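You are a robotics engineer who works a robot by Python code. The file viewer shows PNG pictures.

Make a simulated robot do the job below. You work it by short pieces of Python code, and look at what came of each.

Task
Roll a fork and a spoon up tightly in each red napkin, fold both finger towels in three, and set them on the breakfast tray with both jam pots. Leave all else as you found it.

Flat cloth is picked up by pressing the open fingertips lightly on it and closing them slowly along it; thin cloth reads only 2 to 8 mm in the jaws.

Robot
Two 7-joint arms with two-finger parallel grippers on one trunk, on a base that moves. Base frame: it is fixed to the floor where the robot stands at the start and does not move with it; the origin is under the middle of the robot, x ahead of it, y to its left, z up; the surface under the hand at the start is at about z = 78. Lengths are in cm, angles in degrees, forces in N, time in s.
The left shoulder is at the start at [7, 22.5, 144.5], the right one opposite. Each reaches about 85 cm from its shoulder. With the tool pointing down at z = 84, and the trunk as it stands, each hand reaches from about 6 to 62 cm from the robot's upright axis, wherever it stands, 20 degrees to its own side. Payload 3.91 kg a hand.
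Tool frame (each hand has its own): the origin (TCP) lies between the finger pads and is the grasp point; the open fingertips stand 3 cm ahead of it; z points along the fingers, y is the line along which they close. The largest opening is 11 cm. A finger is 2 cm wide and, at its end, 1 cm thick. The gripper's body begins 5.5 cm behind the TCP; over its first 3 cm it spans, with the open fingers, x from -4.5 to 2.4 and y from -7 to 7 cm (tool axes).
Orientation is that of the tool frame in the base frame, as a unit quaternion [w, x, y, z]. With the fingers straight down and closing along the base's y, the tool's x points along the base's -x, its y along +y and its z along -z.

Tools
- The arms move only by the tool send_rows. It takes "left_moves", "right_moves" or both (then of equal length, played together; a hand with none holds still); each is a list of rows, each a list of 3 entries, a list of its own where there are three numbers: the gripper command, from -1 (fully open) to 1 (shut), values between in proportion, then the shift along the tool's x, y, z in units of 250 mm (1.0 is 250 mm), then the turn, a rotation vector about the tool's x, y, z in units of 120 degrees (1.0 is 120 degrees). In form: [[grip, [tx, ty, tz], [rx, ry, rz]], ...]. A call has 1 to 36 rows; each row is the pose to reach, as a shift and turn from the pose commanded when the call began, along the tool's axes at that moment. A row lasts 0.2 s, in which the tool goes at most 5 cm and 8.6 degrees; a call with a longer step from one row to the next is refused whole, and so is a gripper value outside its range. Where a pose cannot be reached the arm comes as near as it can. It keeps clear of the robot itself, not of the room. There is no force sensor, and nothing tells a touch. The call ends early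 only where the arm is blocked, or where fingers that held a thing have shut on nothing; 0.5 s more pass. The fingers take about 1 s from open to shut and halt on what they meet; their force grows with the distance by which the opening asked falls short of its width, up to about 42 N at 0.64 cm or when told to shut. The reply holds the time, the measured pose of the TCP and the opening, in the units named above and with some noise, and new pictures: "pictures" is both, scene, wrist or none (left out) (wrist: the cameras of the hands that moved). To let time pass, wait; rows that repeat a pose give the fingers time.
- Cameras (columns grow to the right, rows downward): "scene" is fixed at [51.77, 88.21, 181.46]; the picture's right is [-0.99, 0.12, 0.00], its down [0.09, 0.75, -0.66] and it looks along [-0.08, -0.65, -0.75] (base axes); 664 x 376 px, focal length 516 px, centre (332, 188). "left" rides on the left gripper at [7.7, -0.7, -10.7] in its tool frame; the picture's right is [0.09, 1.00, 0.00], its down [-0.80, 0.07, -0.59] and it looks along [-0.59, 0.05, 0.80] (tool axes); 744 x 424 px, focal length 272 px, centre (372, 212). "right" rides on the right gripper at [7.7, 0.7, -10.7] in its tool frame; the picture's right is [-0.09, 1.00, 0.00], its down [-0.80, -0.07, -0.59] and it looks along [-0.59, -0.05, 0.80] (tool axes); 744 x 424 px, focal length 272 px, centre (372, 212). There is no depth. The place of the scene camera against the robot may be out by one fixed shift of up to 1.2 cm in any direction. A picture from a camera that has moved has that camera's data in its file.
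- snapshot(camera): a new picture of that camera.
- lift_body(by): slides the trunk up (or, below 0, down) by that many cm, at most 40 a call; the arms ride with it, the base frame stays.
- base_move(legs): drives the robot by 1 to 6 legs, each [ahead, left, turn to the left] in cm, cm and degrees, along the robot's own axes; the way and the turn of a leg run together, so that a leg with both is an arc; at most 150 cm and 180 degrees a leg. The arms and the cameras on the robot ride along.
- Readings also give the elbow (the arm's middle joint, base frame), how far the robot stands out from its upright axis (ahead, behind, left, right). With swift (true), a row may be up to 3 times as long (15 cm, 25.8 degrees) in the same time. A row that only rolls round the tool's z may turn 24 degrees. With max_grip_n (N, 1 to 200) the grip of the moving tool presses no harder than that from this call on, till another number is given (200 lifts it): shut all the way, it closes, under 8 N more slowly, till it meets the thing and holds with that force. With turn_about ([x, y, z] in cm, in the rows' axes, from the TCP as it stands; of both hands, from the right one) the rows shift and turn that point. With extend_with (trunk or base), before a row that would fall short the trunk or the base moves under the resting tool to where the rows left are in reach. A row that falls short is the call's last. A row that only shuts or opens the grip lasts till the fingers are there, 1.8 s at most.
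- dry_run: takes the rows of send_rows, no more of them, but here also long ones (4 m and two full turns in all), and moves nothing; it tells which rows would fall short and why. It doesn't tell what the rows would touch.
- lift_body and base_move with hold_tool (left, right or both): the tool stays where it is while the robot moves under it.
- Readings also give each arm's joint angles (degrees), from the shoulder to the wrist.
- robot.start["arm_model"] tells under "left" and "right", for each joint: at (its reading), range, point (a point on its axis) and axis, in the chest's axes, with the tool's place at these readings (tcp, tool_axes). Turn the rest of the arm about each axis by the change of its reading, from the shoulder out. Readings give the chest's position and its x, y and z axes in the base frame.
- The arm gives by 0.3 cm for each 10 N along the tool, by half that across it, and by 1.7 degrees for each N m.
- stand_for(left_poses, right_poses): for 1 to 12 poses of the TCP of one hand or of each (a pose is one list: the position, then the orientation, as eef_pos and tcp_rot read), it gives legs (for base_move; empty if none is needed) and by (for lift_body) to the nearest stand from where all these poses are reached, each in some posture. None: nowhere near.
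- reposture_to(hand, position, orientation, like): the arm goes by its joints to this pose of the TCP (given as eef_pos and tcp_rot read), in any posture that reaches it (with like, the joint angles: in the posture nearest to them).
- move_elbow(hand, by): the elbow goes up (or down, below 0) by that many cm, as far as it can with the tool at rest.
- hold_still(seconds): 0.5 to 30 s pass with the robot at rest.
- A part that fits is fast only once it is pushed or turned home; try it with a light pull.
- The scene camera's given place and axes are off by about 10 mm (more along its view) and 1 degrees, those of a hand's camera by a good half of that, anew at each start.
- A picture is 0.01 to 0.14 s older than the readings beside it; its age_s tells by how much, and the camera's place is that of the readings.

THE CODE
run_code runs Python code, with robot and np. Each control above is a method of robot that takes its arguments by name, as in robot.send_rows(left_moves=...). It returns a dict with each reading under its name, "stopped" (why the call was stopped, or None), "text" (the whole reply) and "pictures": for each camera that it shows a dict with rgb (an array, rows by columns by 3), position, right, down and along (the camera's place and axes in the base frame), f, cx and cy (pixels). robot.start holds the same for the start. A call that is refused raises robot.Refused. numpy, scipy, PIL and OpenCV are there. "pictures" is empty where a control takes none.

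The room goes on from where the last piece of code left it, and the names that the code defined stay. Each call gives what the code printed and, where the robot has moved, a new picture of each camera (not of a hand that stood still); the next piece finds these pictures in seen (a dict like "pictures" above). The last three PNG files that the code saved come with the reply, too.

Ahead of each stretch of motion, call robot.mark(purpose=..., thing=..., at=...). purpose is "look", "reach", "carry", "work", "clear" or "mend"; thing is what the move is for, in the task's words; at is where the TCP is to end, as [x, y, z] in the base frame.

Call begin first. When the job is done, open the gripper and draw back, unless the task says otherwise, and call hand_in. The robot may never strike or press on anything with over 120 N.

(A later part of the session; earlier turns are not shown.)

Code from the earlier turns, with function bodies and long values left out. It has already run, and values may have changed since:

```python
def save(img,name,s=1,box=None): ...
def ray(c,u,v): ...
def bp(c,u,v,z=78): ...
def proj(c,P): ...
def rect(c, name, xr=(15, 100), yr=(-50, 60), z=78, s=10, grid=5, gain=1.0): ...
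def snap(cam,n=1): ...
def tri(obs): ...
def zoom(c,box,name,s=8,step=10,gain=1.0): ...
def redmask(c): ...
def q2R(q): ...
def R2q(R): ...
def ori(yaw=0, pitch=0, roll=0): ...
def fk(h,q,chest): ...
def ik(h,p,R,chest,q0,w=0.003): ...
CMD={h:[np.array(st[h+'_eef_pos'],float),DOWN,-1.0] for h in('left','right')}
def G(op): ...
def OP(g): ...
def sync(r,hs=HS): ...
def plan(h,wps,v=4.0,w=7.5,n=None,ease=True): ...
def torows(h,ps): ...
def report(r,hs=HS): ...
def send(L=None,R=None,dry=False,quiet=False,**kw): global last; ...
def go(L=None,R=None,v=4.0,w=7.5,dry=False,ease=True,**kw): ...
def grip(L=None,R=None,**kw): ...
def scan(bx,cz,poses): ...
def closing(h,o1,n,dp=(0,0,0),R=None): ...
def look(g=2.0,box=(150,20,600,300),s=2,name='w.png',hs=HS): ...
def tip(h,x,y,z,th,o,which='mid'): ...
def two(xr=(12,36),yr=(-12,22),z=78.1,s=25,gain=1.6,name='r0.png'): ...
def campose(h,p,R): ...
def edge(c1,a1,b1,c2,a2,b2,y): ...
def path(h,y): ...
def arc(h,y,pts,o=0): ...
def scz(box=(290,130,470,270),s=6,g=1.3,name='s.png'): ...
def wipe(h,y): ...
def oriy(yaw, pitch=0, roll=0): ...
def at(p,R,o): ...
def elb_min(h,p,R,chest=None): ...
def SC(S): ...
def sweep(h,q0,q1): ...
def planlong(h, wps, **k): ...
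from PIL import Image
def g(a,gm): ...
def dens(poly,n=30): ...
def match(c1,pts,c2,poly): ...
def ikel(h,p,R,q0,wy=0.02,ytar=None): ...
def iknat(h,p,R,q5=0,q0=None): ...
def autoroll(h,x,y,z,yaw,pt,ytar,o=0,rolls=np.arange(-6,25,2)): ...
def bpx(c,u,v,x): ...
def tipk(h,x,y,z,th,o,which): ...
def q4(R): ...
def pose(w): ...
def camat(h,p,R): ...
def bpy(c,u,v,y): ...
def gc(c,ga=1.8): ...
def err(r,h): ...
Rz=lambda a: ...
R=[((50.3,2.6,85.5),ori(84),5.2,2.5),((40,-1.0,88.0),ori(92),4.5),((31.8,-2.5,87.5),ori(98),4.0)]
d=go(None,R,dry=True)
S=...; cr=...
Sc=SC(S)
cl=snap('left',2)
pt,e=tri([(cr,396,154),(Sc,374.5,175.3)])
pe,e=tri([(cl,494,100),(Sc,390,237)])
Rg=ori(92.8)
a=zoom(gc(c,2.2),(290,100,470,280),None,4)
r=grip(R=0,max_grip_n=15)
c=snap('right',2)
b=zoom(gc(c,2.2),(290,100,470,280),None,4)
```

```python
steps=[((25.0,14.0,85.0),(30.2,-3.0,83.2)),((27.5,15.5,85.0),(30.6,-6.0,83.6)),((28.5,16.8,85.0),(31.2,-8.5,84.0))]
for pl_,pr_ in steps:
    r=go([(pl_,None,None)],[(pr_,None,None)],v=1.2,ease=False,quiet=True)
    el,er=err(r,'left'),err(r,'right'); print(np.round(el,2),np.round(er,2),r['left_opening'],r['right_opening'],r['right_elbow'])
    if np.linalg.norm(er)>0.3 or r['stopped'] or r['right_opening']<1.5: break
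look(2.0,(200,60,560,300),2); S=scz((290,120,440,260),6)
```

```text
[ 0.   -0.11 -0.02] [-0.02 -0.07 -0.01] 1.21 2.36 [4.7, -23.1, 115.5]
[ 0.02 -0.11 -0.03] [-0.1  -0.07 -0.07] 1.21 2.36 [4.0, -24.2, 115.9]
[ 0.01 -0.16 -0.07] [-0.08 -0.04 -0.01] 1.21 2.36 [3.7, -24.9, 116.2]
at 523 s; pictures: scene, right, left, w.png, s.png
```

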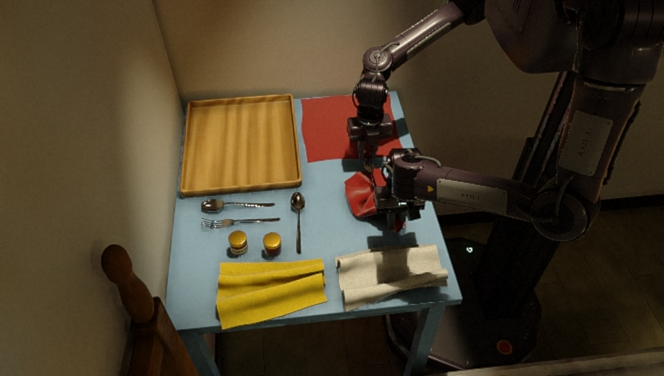

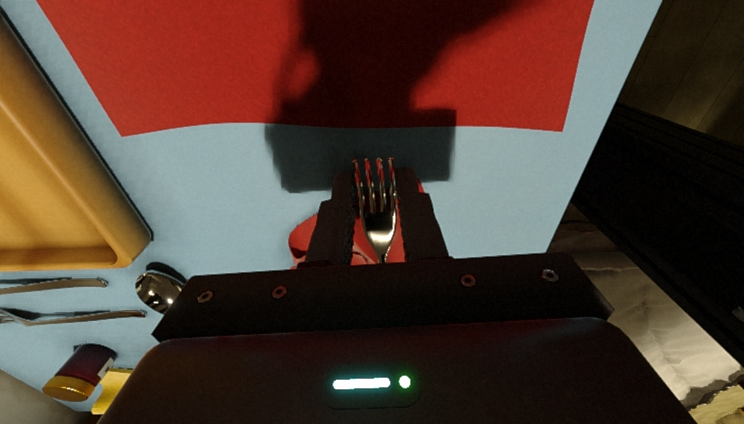

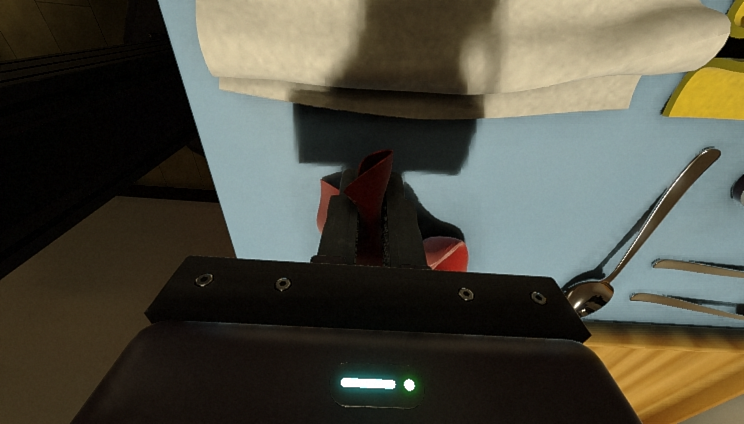

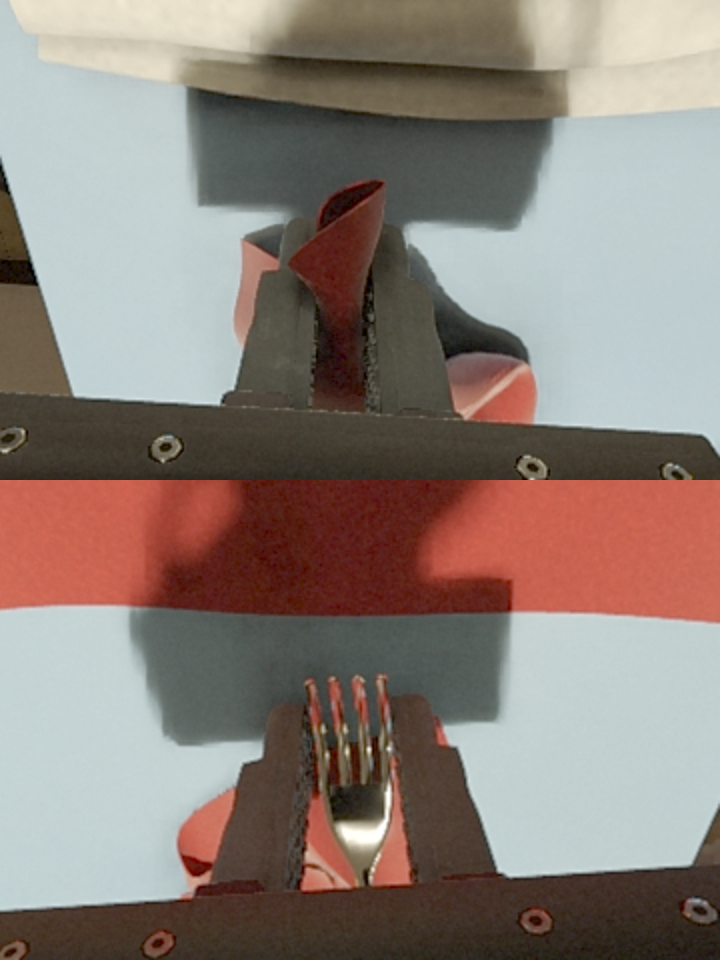

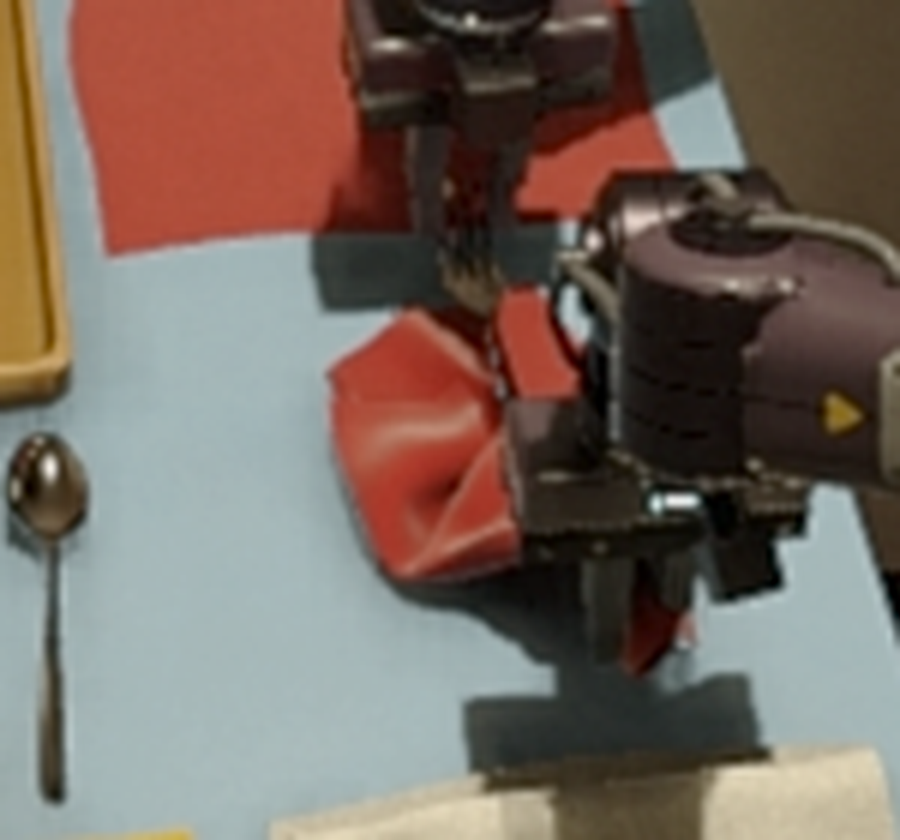

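```python
steps=[((28.5,17.5,85.0),(31.6,-11.5,84.3)),((28.5,18.0,85.0),(32.2,-14.5,84.8)),((28.5,18.3,85.0),(33.0,-17.0,85.5))]
for pl_,pr_ in steps:
    r=go([(pl_,None,None)],[(pr_,None,None)],v=1.3,ease=False,quiet=True)
    el,er=err(r,'left'),err(r,'right'); print(np.round(el,2),np.round(er,2),r['left_opening'],r['right_opening'],r['right_elbow'])
    if np.linalg.norm(er)>0.3 or r['stopped'] or r['right_opening']<1.5 or r['right_elbow'][1]<-32: break
S=scz((290,110,440,260),6)
```

```text
[ 0.01 -0.14 -0.03] [-0.07 -0.04 -0.07] 1.22 2.36 [3.2, -25.5, 116.5]
[ 0.02 -0.15 -0.08] [-0.05 -0.09 -0.02] 1.21 2.36 [3.1, -26.4, 116.8]
[ 0.01 -0.17 -0.02] [-0.05 -0.11 -0.09] 1.21 2.36 [3.5, -27.0, 117.1]
at 527 s; pictures: scene, right, left, s.png
```

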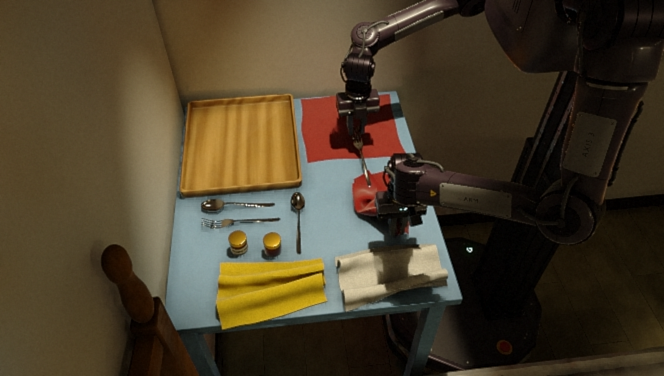

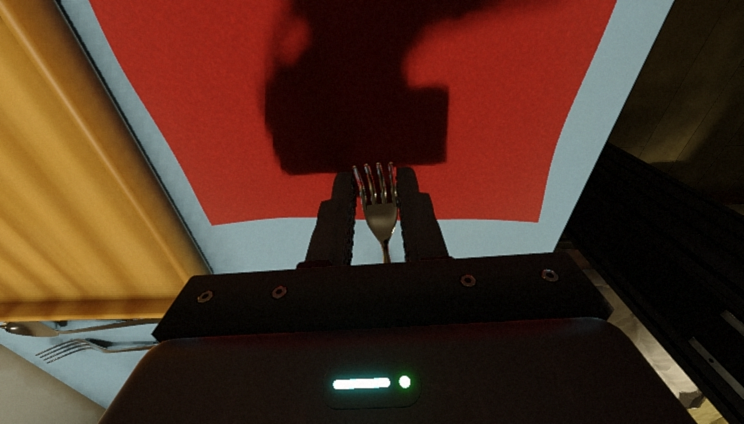

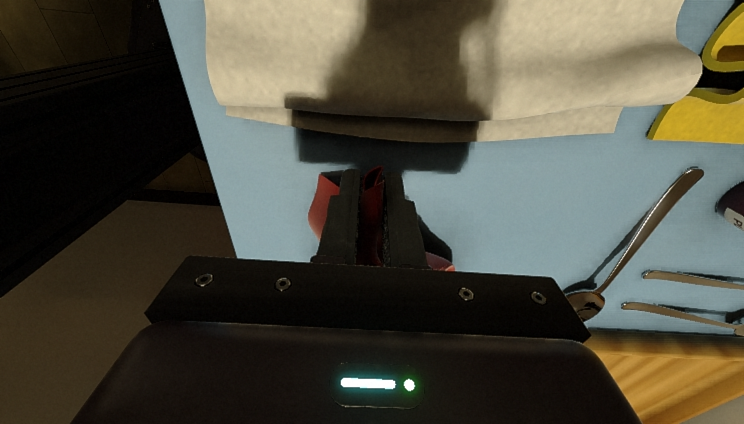

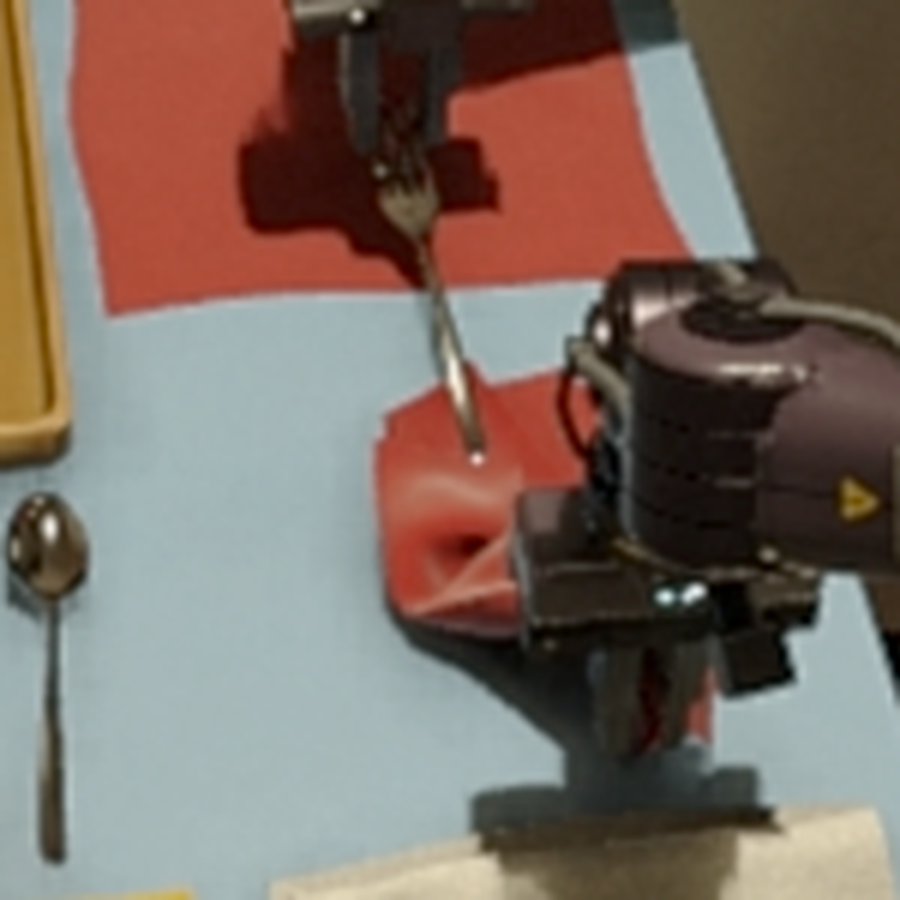

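```python
Sc=SC(S)
for z in (79,80,81,82): 
    q=bp(Sc,369.5,186.3,z); print(z,np.round(q,1),round(np.linalg.norm(q-(CMD['right'][0]+[0,0,-2.3])),1))
robot.mark(purpose='mend',thing='fork',at=[46.6,0.3,81.2])
R=[((38,-14,88.0),None,None),((45.5,-3,87.0),ori(90),None),((46.6,0.3,84.0),ori(89),None,2.0),((46.6,0.3,81.25),None,None,1.2)]
d=go(None,R,dry=True)
if 'every' in d['text']:
    r=go(None,R,v=3.5)
    r=grip(R=3.6,quiet=True)
    r=go(None,[((46.4,0.2,85),None,None,2.5),((38,-3,89),ori(90),4.0)],v=4)
    S=scz((270,110,440,270),6)
```

```text
79 [31.7  0.  79. ] 17.6
80 [31.9  0.9 80. ] 18.2
81 [32.1  1.8 81. ] 18.9
82 [32.3  2.6 82. ] 19.7
dry 11 every row is in reach
right pos [46.61, 0.33, 81.32] err [0.01 0.03 0.07] [0.  0.2 0.1] open 2.36 q [27, 2, -35, 42, -34, -59, -28] elb [20.1, -14.5, 118.4]
t 529.5 chest [-1.58, 8.1, 144.35] base [-1.58, 8.14, 0.1]
right pos [37.94, -3.11, 89.02] err [-0.06 -0.11  0.02] [ 0.1 -0.1  0.1] open 3.96 q [4, 9, -19, 83, -55, -78, -17] elb [8.7, -18.5, 114.8]
t 531.7 chest [-1.73, 8.07, 144.36] base [-1.59, 8.14, 0.1]
at 532 s; pictures: scene, right, s.png
```

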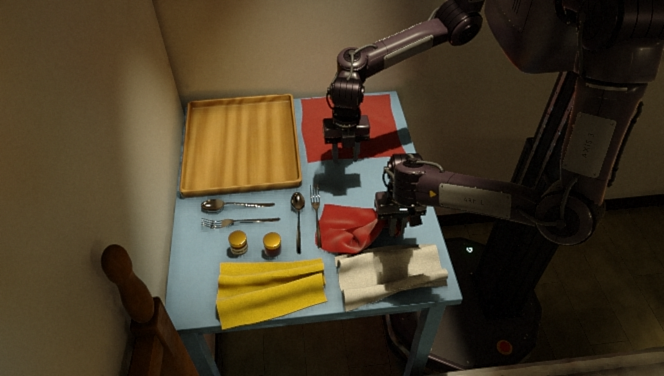

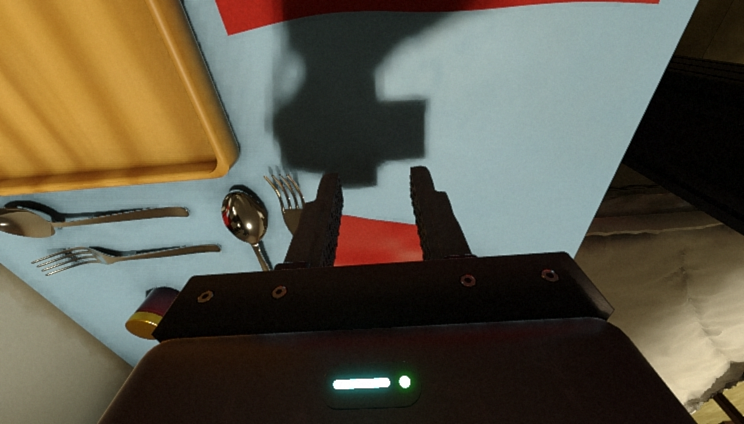

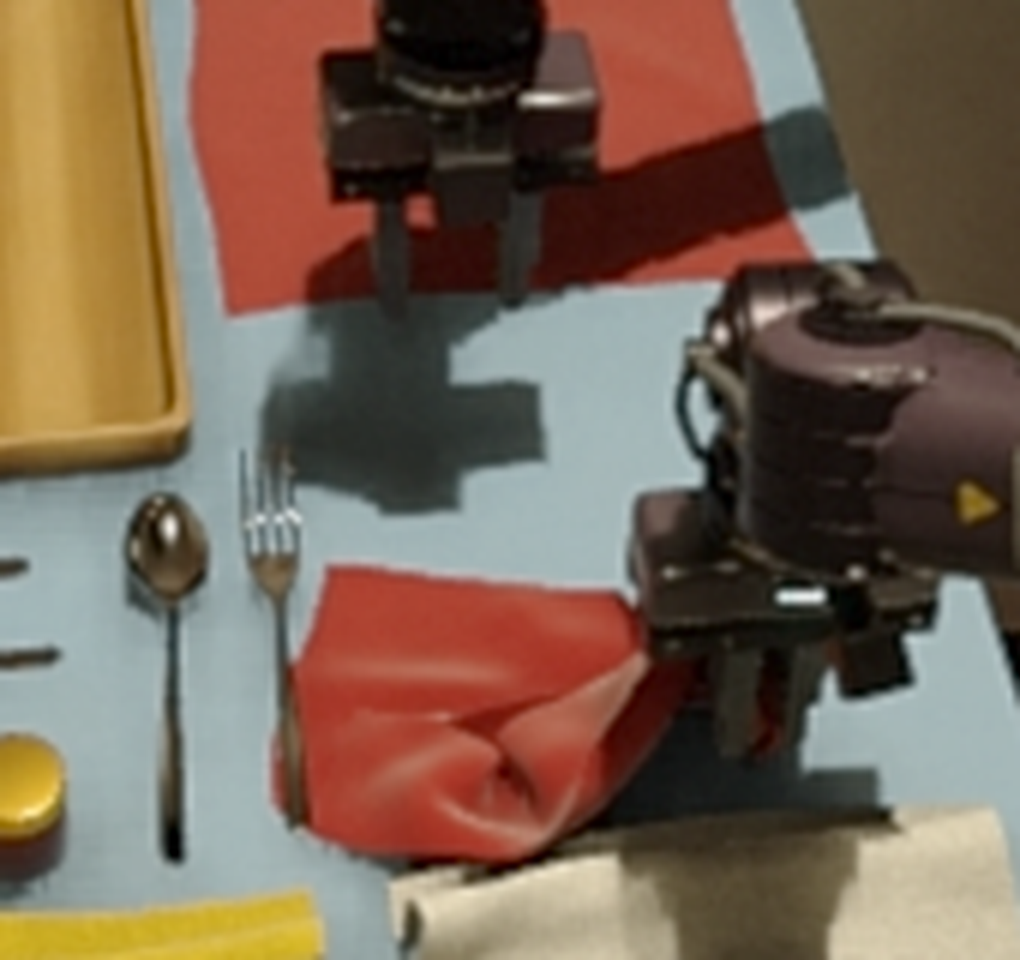

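```python
robot.mark(purpose='mend',thing='red napkin',at=[41,5,87])
L=[((25.0,15.5,83.5),None,None)]
R=[((39.5,2.5,87.5),ori(90),4.0)]
r=go(L,R,v=2.5)
cr=snap('right',3); S=snap('scene',4); Sc=SC(S)
a=rect(gc(cr),None,(18,50),(-8,22),78.5,24,2); b=rect(gc(Sc,1.3),None,(18,50),(-8,22),78.5,24,2)
Image.fromarray(np.hstack([a,b])).save('r.png')
```

```text
left pos [25.01, 15.43, 83.44] err [ 0.01 -0.07 -0.06] [ 0.  -0.   0.2] open 1.21 q [3, 25, -53, 89, -42, -65, 4] elb [7.4, 41.7, 116.5]
right pos [39.48, 2.46, 87.46] err [-0.02 -0.04 -0.04] [0.2 0.  0.1] open 3.96 q [10, 6, -30, 74, -46, -75, -16] elb [12.2, -16.7, 115.3]
t 533.0 chest [-1.64, 8.11, 144.35] base [-1.58, 8.14, 0.1]
at 533 s; pictures: scene, right, left, r.png
```

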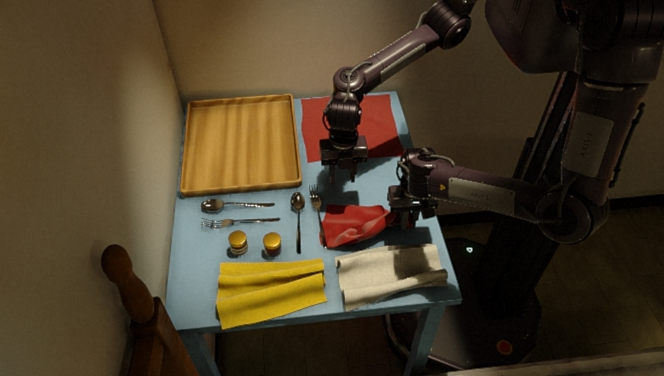

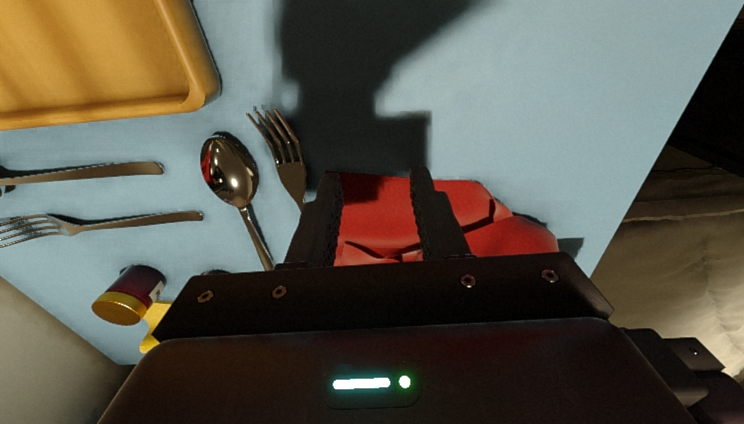

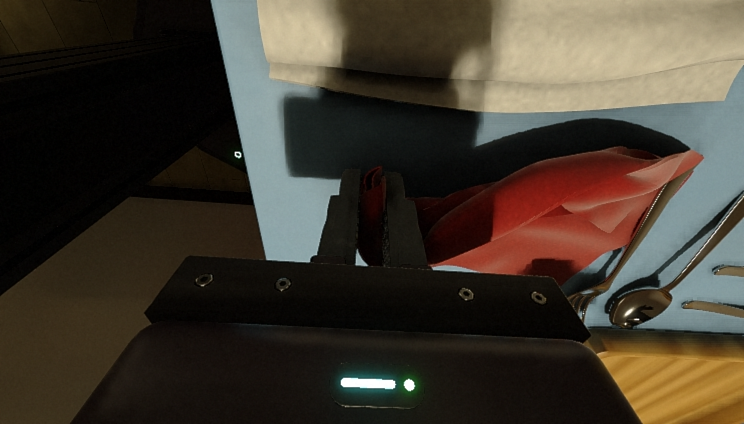

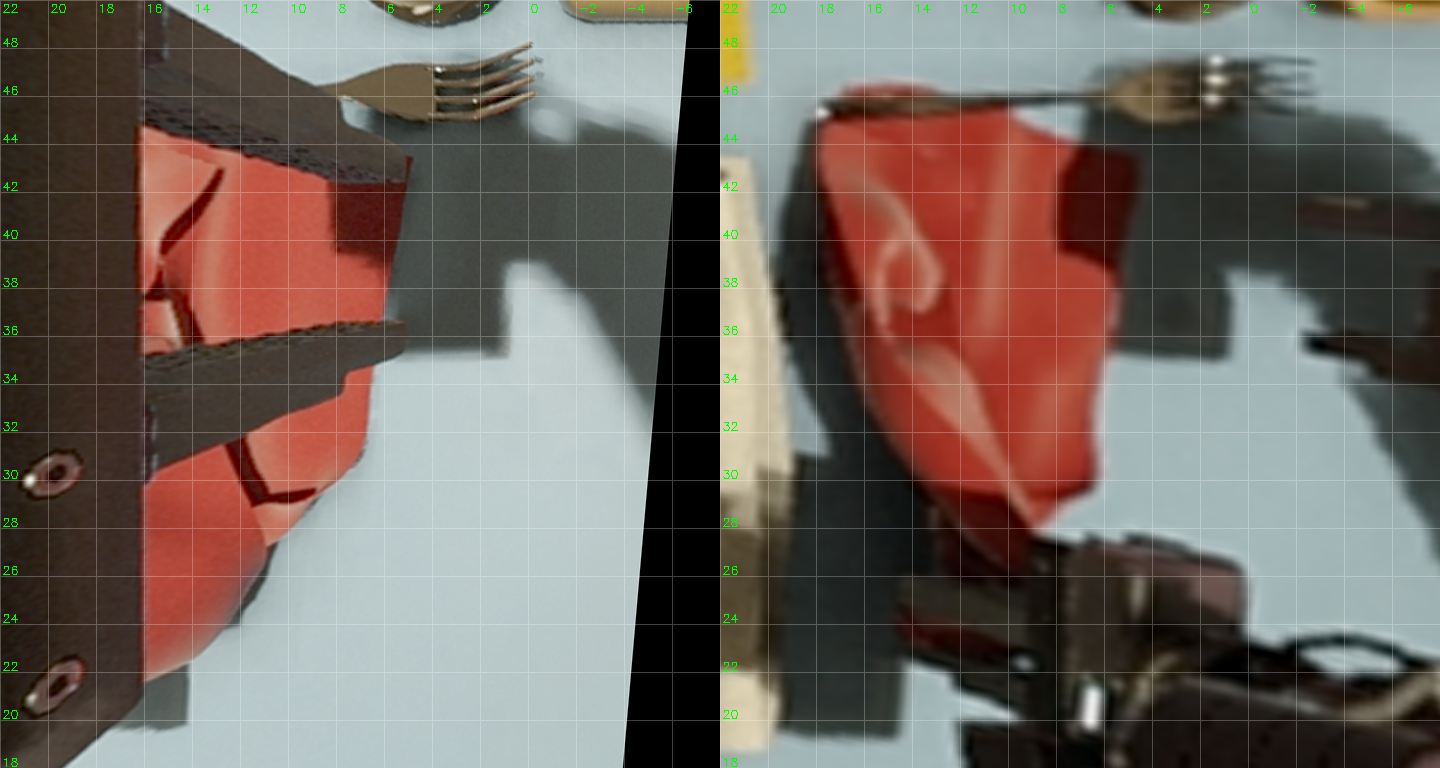

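```python
r=go(None,[tip('right',40.0,6.5,81.0,0,4.4),tip('right',40.0,6.9,77.88,0,4.4)+(1.5,)],v=3)
r=grip(R=0,max_grip_n=30)
look(2.0,(200,60,560,300),2,hs=['right'])
```

```text
right pos [40.05, 6.87, 81.13] err [ 0.05 -0.03  0.25] [-0.  -0.2  0.1] open 4.36 q [20, 1, -43, 53, -32, -62, -20] elb [16.5, -13.8, 116.6]
t 534.3 chest [-1.72, 8.11, 144.37] base [-1.58, 8.14, 0.1]
right pos [40.11, 6.97, 81.13] err [0.11 0.07 0.25] [ 0.2 -0.4  0. ] open 0.16 q [20, 2, -44, 53, -32, -62, -20] elb [16.4, -13.8, 116.6]
t 536.2 chest [-1.7, 8.14, 144.36] base [-1.58, 8.15, 0.1]
at 536 s; pictures: scene, right, w.png
```

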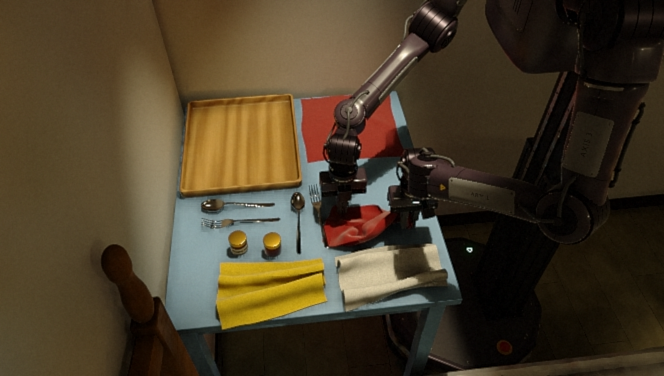

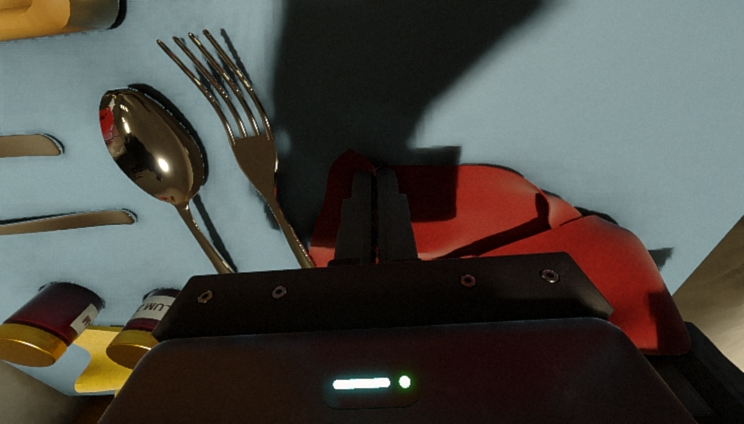

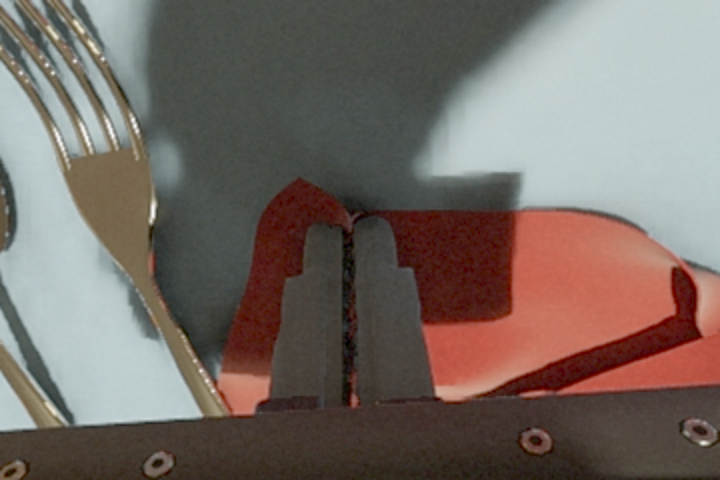

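```python
robot.mark(purpose='mend',thing='red napkin',at=[32,1,114])
L=[((23.5,11.5,83.0),None,None)]
R=[((38.5,5,82.5),None,None),((34.0,-1.5,84.0),None,None)]
r=go(L,R,v=2.0)
r=grip(L=5.0,quiet=True)
L=[((23.5,14,88.0),None,None),((27,20,94.0),ori(-90,0,-15),4.0)]
R=[((33.0,-1.0,92.0),None,None),((33.0,0.0,104.0),ori(90,-8),None),((34.0,0.5,114.0),ori(90,-18),None)]
for w in R: print(elb_min('right',w[0],w[1] or ori(90)))
d=go(L,R,dry=True)
```

```text
left pos [23.54, 11.36, 82.98] err [ 0.04 -0.14 -0.02] [-0.   0.2 -0. ] open 1.21 q [4, 20, -58, 86, -38, -67, 4] elb [8.0, 39.4, 115.8]
right pos [33.92, -1.58, 83.96] err [-0.08 -0.08 -0.04] [-0.1 -0.2  0. ] open 0.16 q [4, 16, -35, 80, -43, -68, -14] elb [8.5, -21.6, 115.4]
t 538.1 chest [-1.69, 8.03, 144.35] base [-1.58, 8.14, 0.1]
-30.472532240667007
-33.15455440587462
-33.8659870052985
dry 9 every row is in reach
at 539 s; pictures: scene, right, left
```

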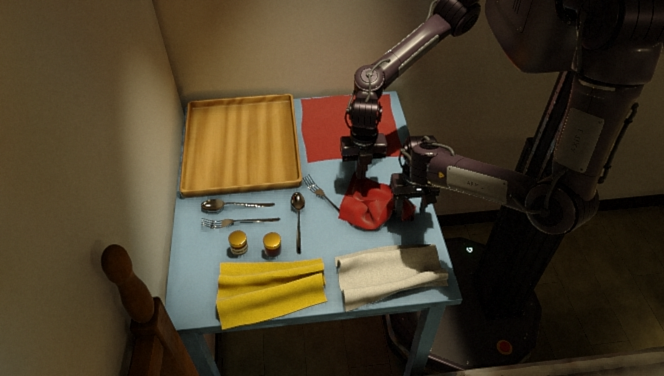

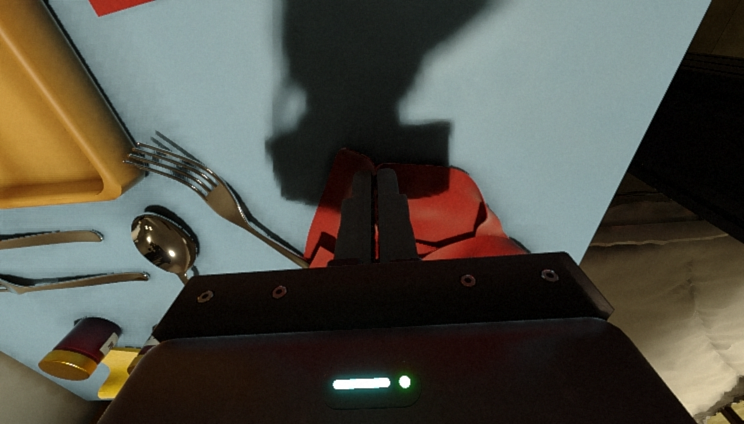

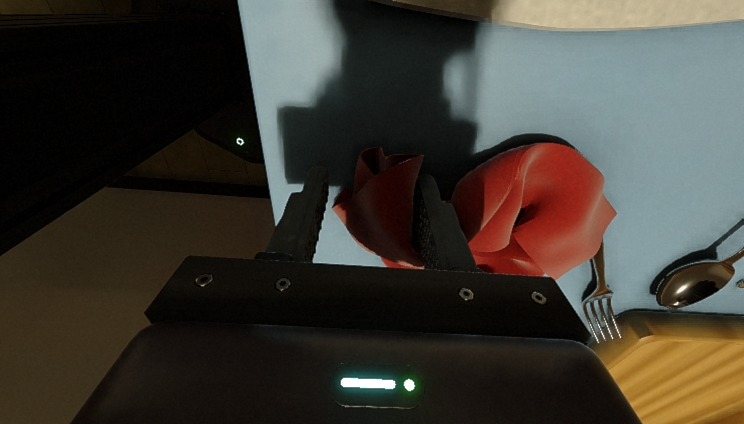

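```python
cl=snap('left',3); zoom(gc(cl,2.0),(440,120,660,350),'a.png',5); S=scz((290,160,430,250),8)
```

```text
at 539 s; pictures: a.png, s.png
```

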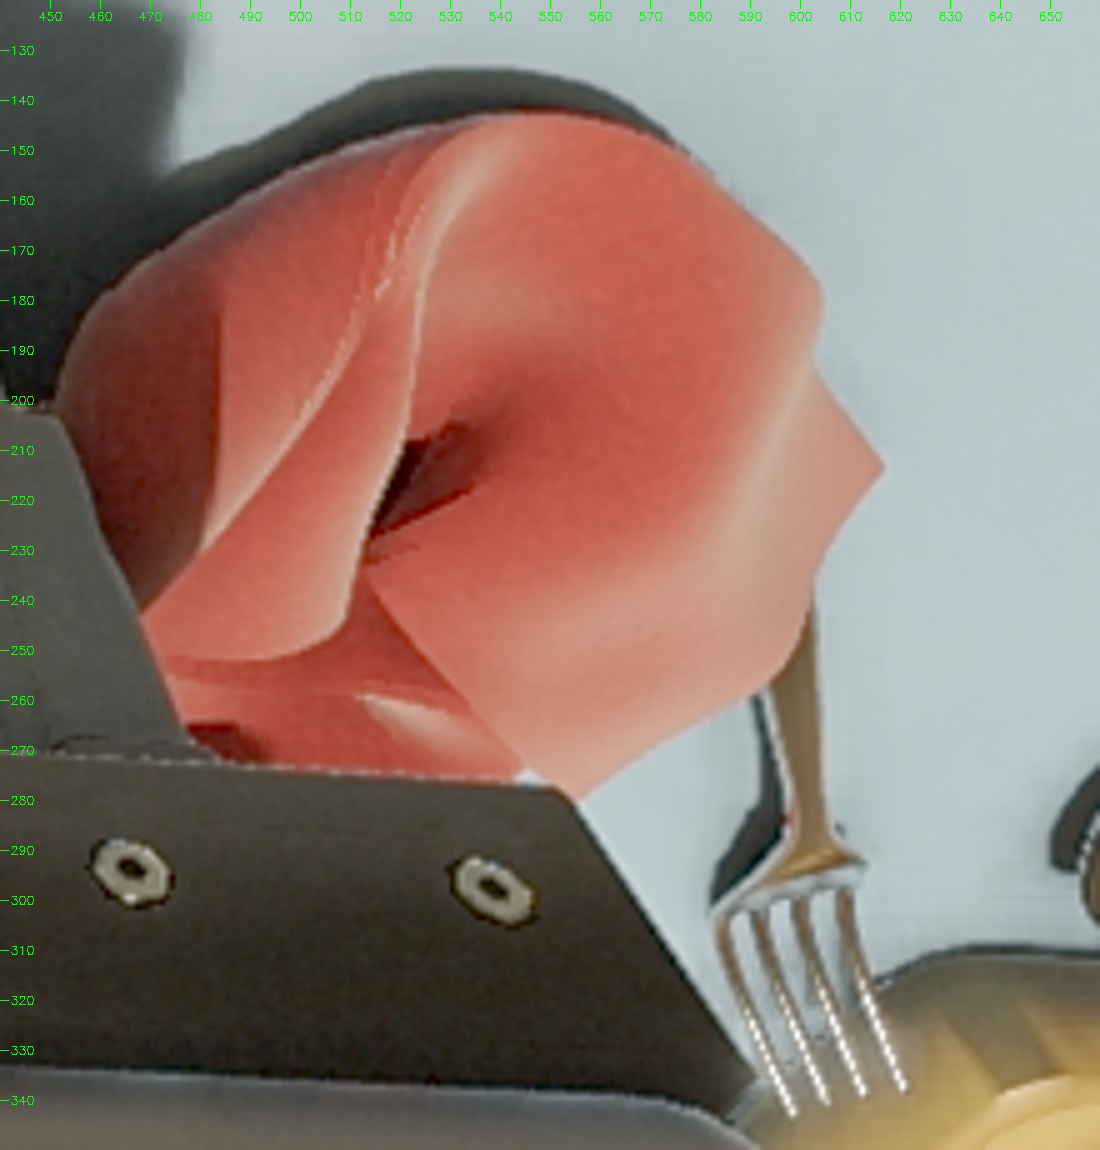

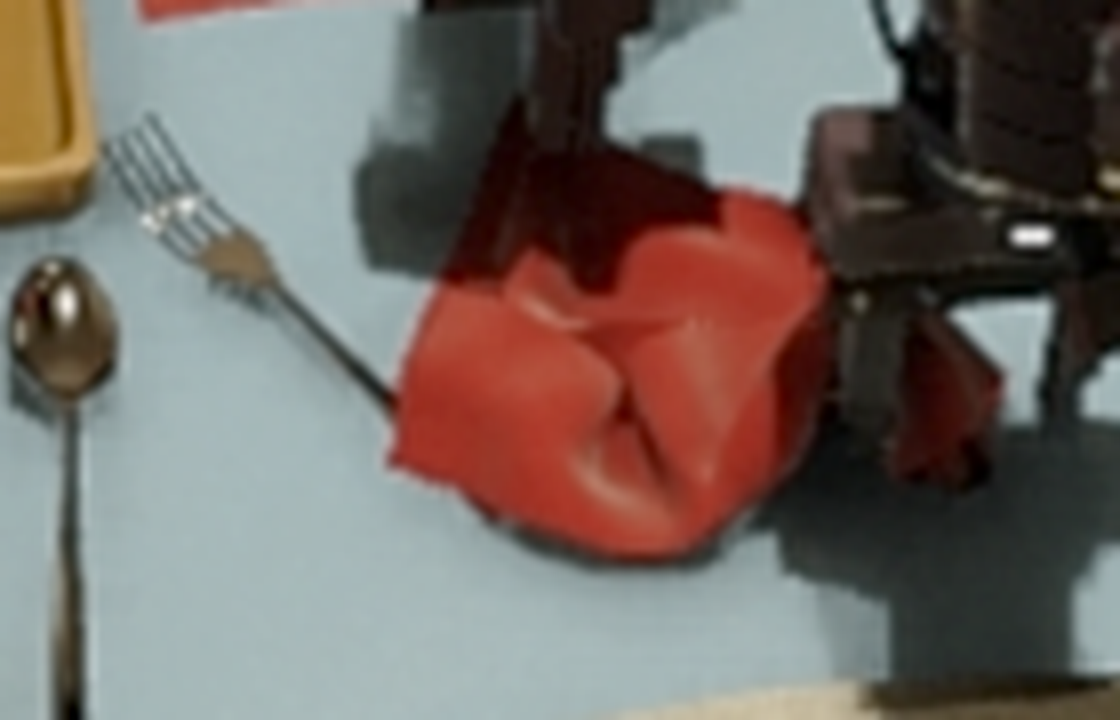

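```python
robot.mark(purpose='mend',thing='fork',at=[43,4,86])
L=[((24.0,12.5,89.0),None,None),((34,14,90.5),ori(-70),3.0),((42.3,6.0,87.0),ori(-52),2.6)]
R=[((33.5,-1.5,85.0),None,None),((30,-1.5,86.5),None,None),((27.0,-1.0,87.0),None,None)]
print(elb_min('right',R[-1][0],ori(90)))
d=go(L,R,dry=True)
if 'every' in d['text']:
    r=go(L,R,v=3.5)
    cl=snap('left',3); zoom(gc(cl,2.0),(250,40,500,280),'a.png',4); S=scz((290,140,440,250),7)
```

```text
-30.17303473575518
dry 10 every row is in reach
left pos [42.33, 5.86, 86.96] err [ 0.03 -0.14 -0.04] [ 0.3 -0.2 -0.1] open 2.63 q [20, -4, -37, 58, -32, -74, 15] elb [16.4, 27.4, 116.8]
right pos [26.97, -1.05, 86.97] err [-0.03 -0.05 -0.03] [0.  0.2 0. ] open 0.16 q [-8, 20, -34, 96, -46, -73, -8] elb [2.9, -23.6, 115.8]
t 541.5 chest [-1.64, 7.99, 144.35] base [-1.58, 8.14, 0.1]
at 542 s; pictures: scene, right, left, a.png, s.png
```

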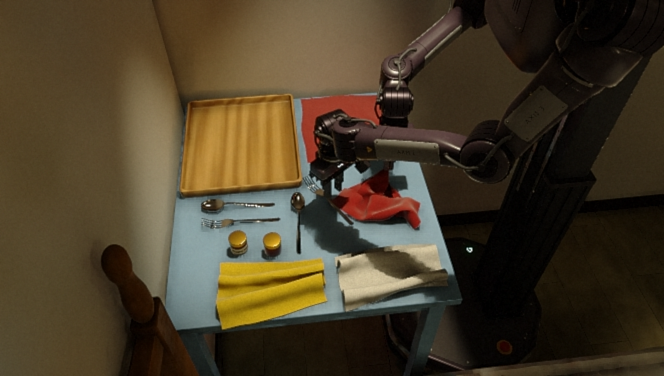

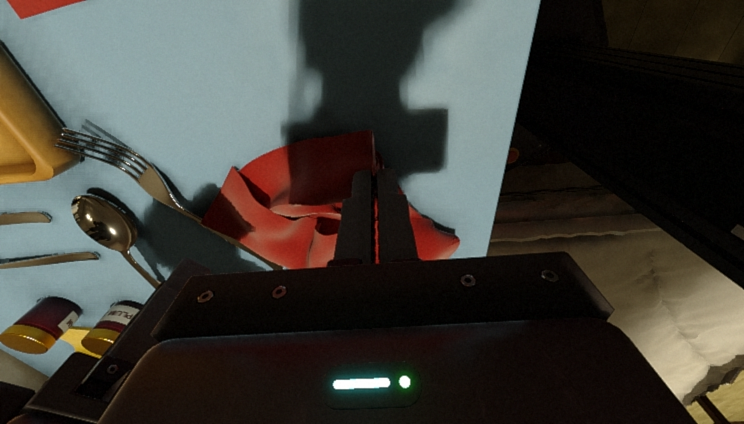

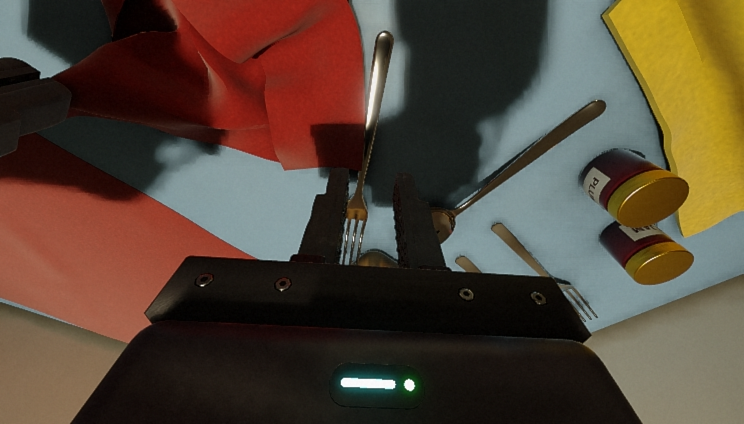

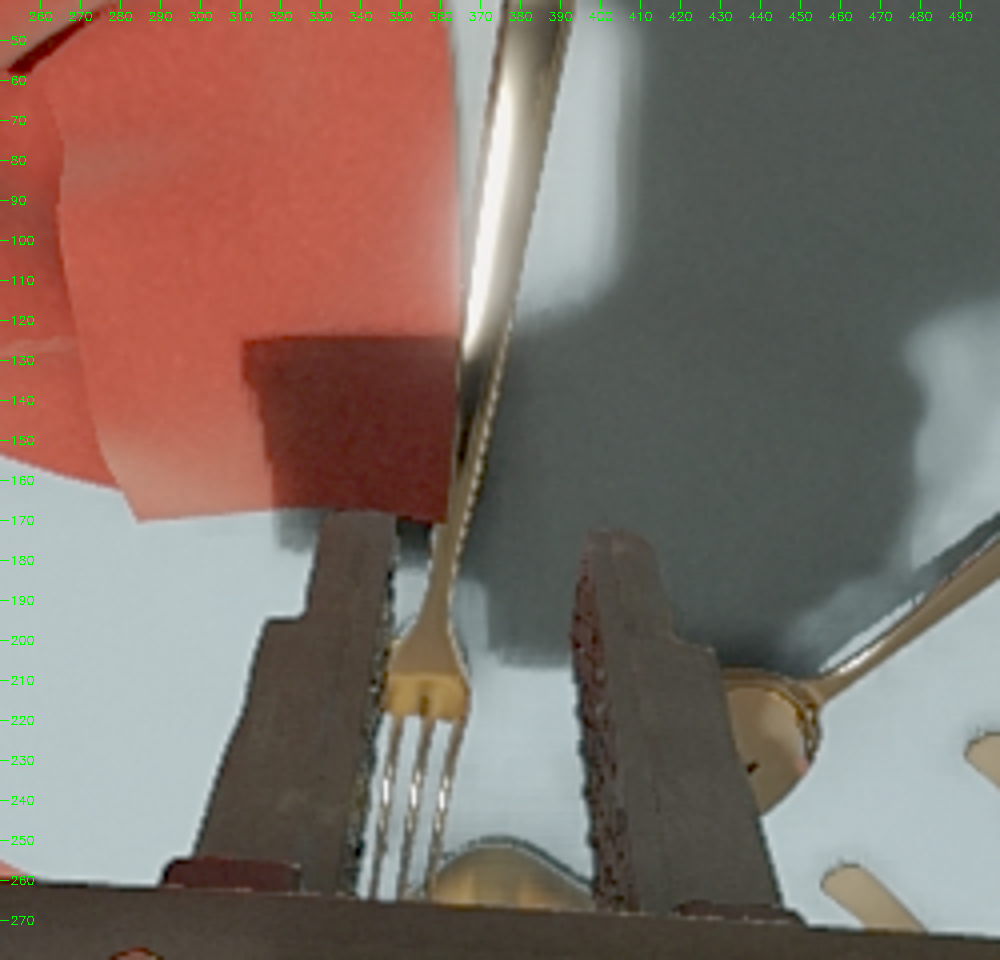

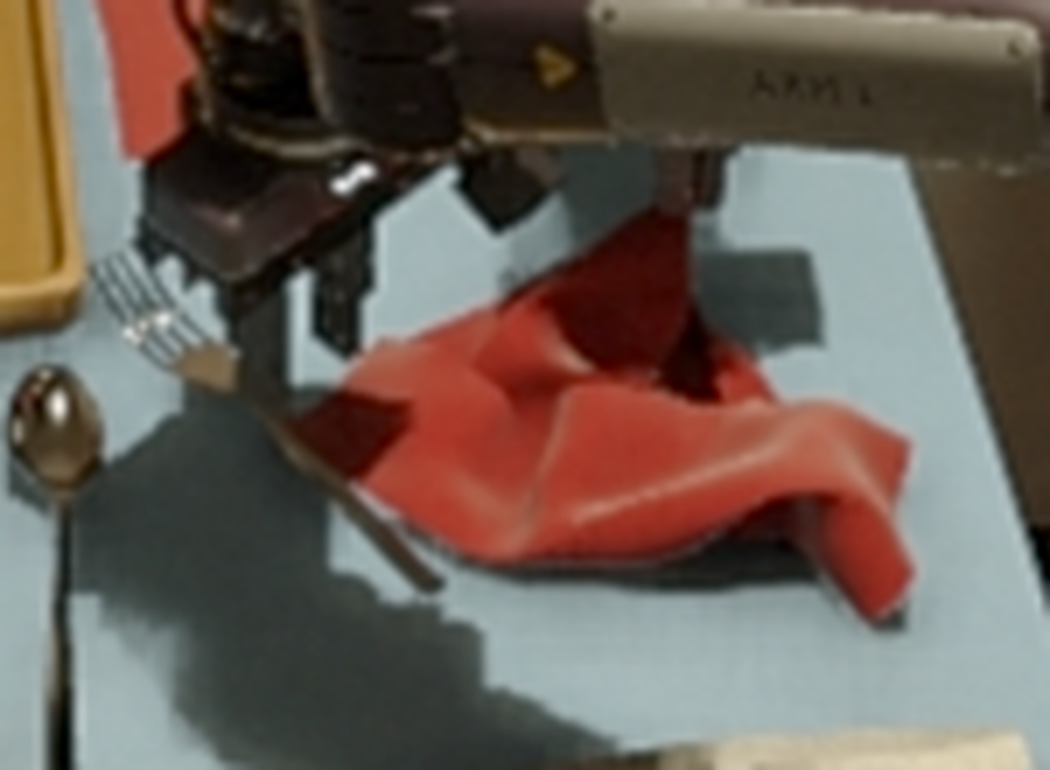

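```python
e0=bp(cl,386,31,78.2); e1=bp(cl,359,195,79.0); u=e1-e0; u[2]=0; u/=np.linalg.norm(u); ang=np.degrees(np.arctan2(u[0],-u[1])); gp=e0+9.6*u; print(e0,e1,ang,gp)
R=[((27.5,-1.0,93.0),ori(90,-3),None),((29.0,-0.5,101.0),ori(90,-10),None)]
print([elb_min('right',w[0],w[1]) for w in R])
d=go(None,R,dry=True)
if 'every' in d['text']:
    r=go(None,R,v=3.5)
    c=snap('left',2); zoom(gc(c,2.0),(150,0,500,280),'a.png',3); S=scz((290,100,440,250),6)
```

```text
[38.26983904 11.53787903 78.2       ] [44.41728858  2.15576593 79.        ] 33.234051868561004 [43.53121917  3.50806713 78.2       ]
[np.float64(-32.32580523356312), np.float64(-33.82381734681323)]
dry 5 every row is in reach
right pos [28.93, -0.59, 100.91] err [-0.07 -0.09 -0.09] [ 0.2  0.2 -0.1] open 0.16 q [-19, 7, -19, 121, -58, -93, -12] elb [-2.8, -17.7, 115.5]
t 543.9 chest [-1.65, 7.98, 144.35] base [-1.58, 8.14, 0.1]
at 545 s; pictures: scene, right, a.png, s.png
```

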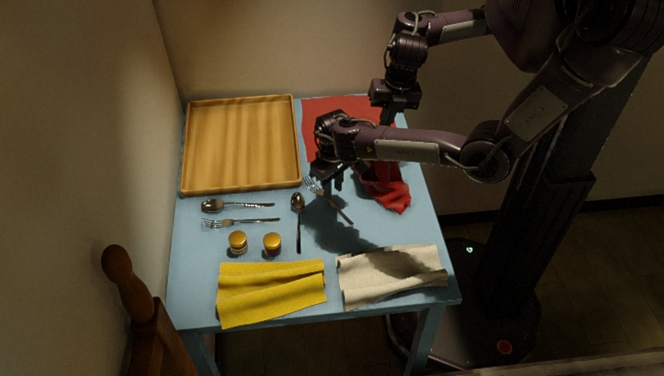

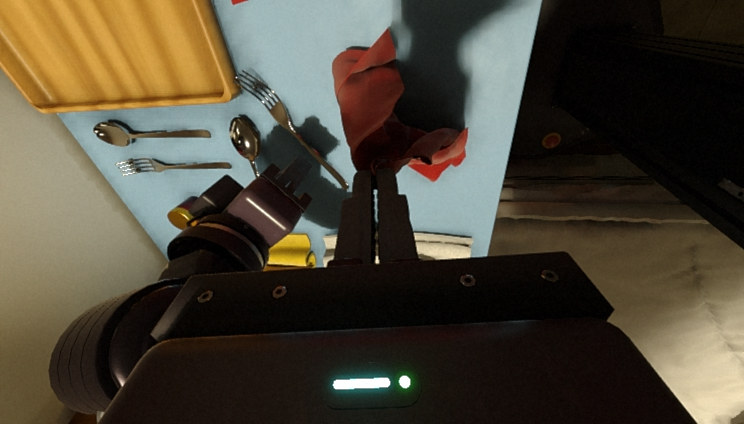

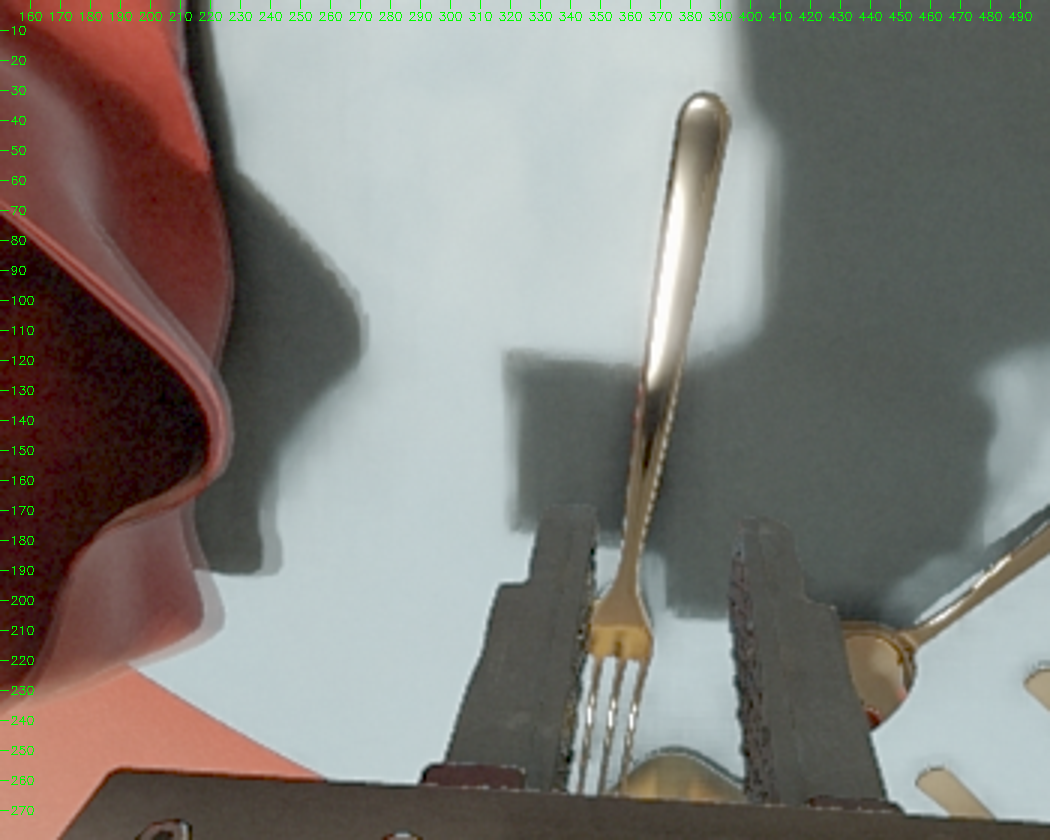

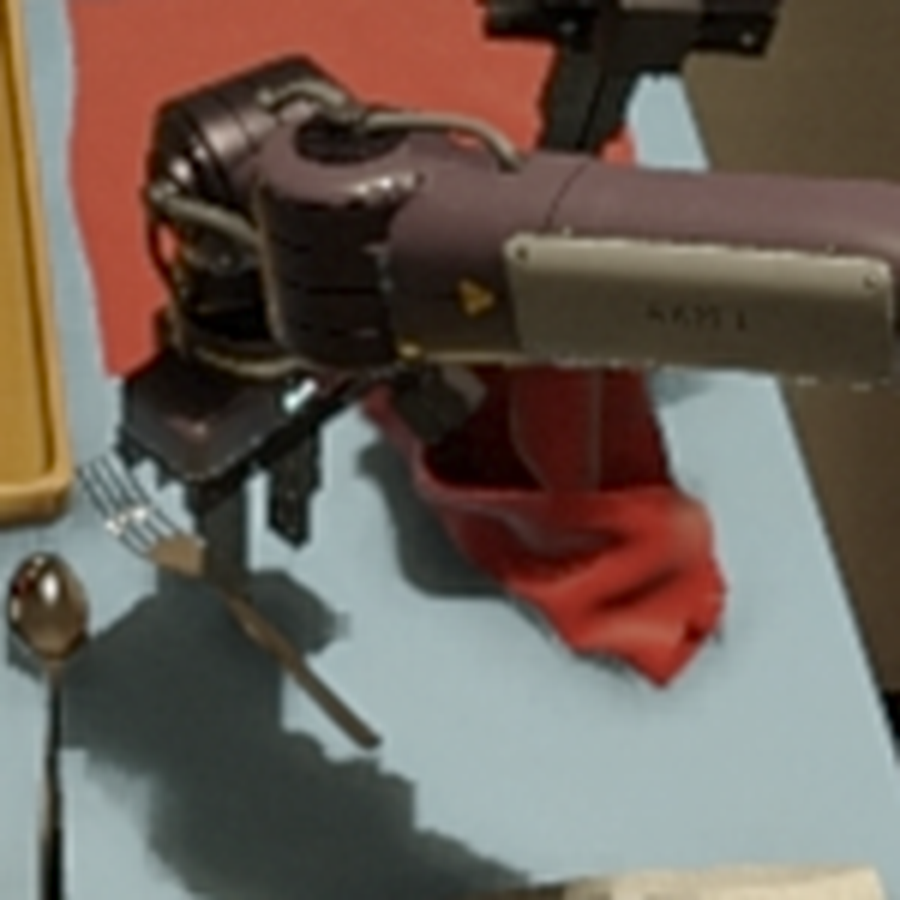

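```python
Rs=ori(-90+ang); gp=e0+9.2*u
r=go([((gp[0],gp[1],83.5),Rs,2.4),((gp[0],gp[1],81.35),Rs,2.4,1.5)],None,v=3,quiet=True)
r=grip(L=0,max_grip_n=15)
if r['left_opening']>0.4:
    L=[((gp[0]+0.3,gp[1]+0.5,83.2),None,None),((46.6,7.8,83.0),ori(-90),None),((46.7,8.0,81.42),ori(-90),None,1.2)]
    r=go(L,None,v=2.5,quiet=True)
    r=grip(L=2.2,quiet=True)
    robot.mark(purpose='mend',thing='red napkin',at=[33,0.5,118])
    L=[((46.3,8.5,85),None,None,2.5),((38,17,92),ori(-90,0,-10),4.0),((31,20,94),ori(-90,0,-20),4.0)]
    R=[((31.0,0.0,110.0),ori(90,-22),None),((34.0,0.5,118.0),ori(90,-32),None)]
    print([elb_min('right',w[0],w[1]) for w in R])
    d=go(L,R,dry=True)
```

```text
time: 547.6
left_eef_pos: [43.26, 3.71, 81.89]
left_tcp_rot: [-0.001, 0.475, 0.88, 0.0]
left_opening: 2.32
left_joint angles: [30.6, -10.1, -46.4, 32.9, -29.8, -57.9, 14.2]
left_elbow: [21.1, 23.9, 119.9]
left hand out of reach, approached as far as the arm can: row 4 (row 4: the arm would meet the robot's body; short by 0.6 cm and 0.0 degrees)
right_eef_pos: [28.91, -0.6, 100.95]
right_tcp_rot: [0.062, -0.704, 0.705, -0.06]
right_opening: 0.16
right_joint angles: [-18.9, 7.3, -18.6, 121.4, -57.5, -93.2, -12.6]
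right_elbow: [-2.8, -17.7, 115.5]
left joints allow a turn about the tool's z of: [70.0, 0.0]
trunk travel left (down, up): [-93.9, 0.1]
robot x, y, heading: [-1.58, 8.14, 0.1]
stands out: [51.0, 26.0, 29.0, 32.0]
chest position: [-1.63, 7.96, 144.33]
chest axes: [[1.0, 0.0024, -0.0027], [-0.0024, 1.0, 0.0006], [0.0027, -0.0006, 1.0]]
left pos [43.28, 3.78, 81.91] err [-0.03 -0.06  0.56] [ 0.1 -0.1  0. ] open 0.59 q [31, -10, -46, 33, -30, -58, 14] elb [21.0, 24.0, 119.8]
t 549.4 chest [-1.64, 7.95, 144.33] base [-1.58, 8.14, 0.1]
[np.float64(-34.41324166838294), np.float64(-33.95968766631191)]
dry 8 every row is in reach
at 553 s; pictures: scene, left
```

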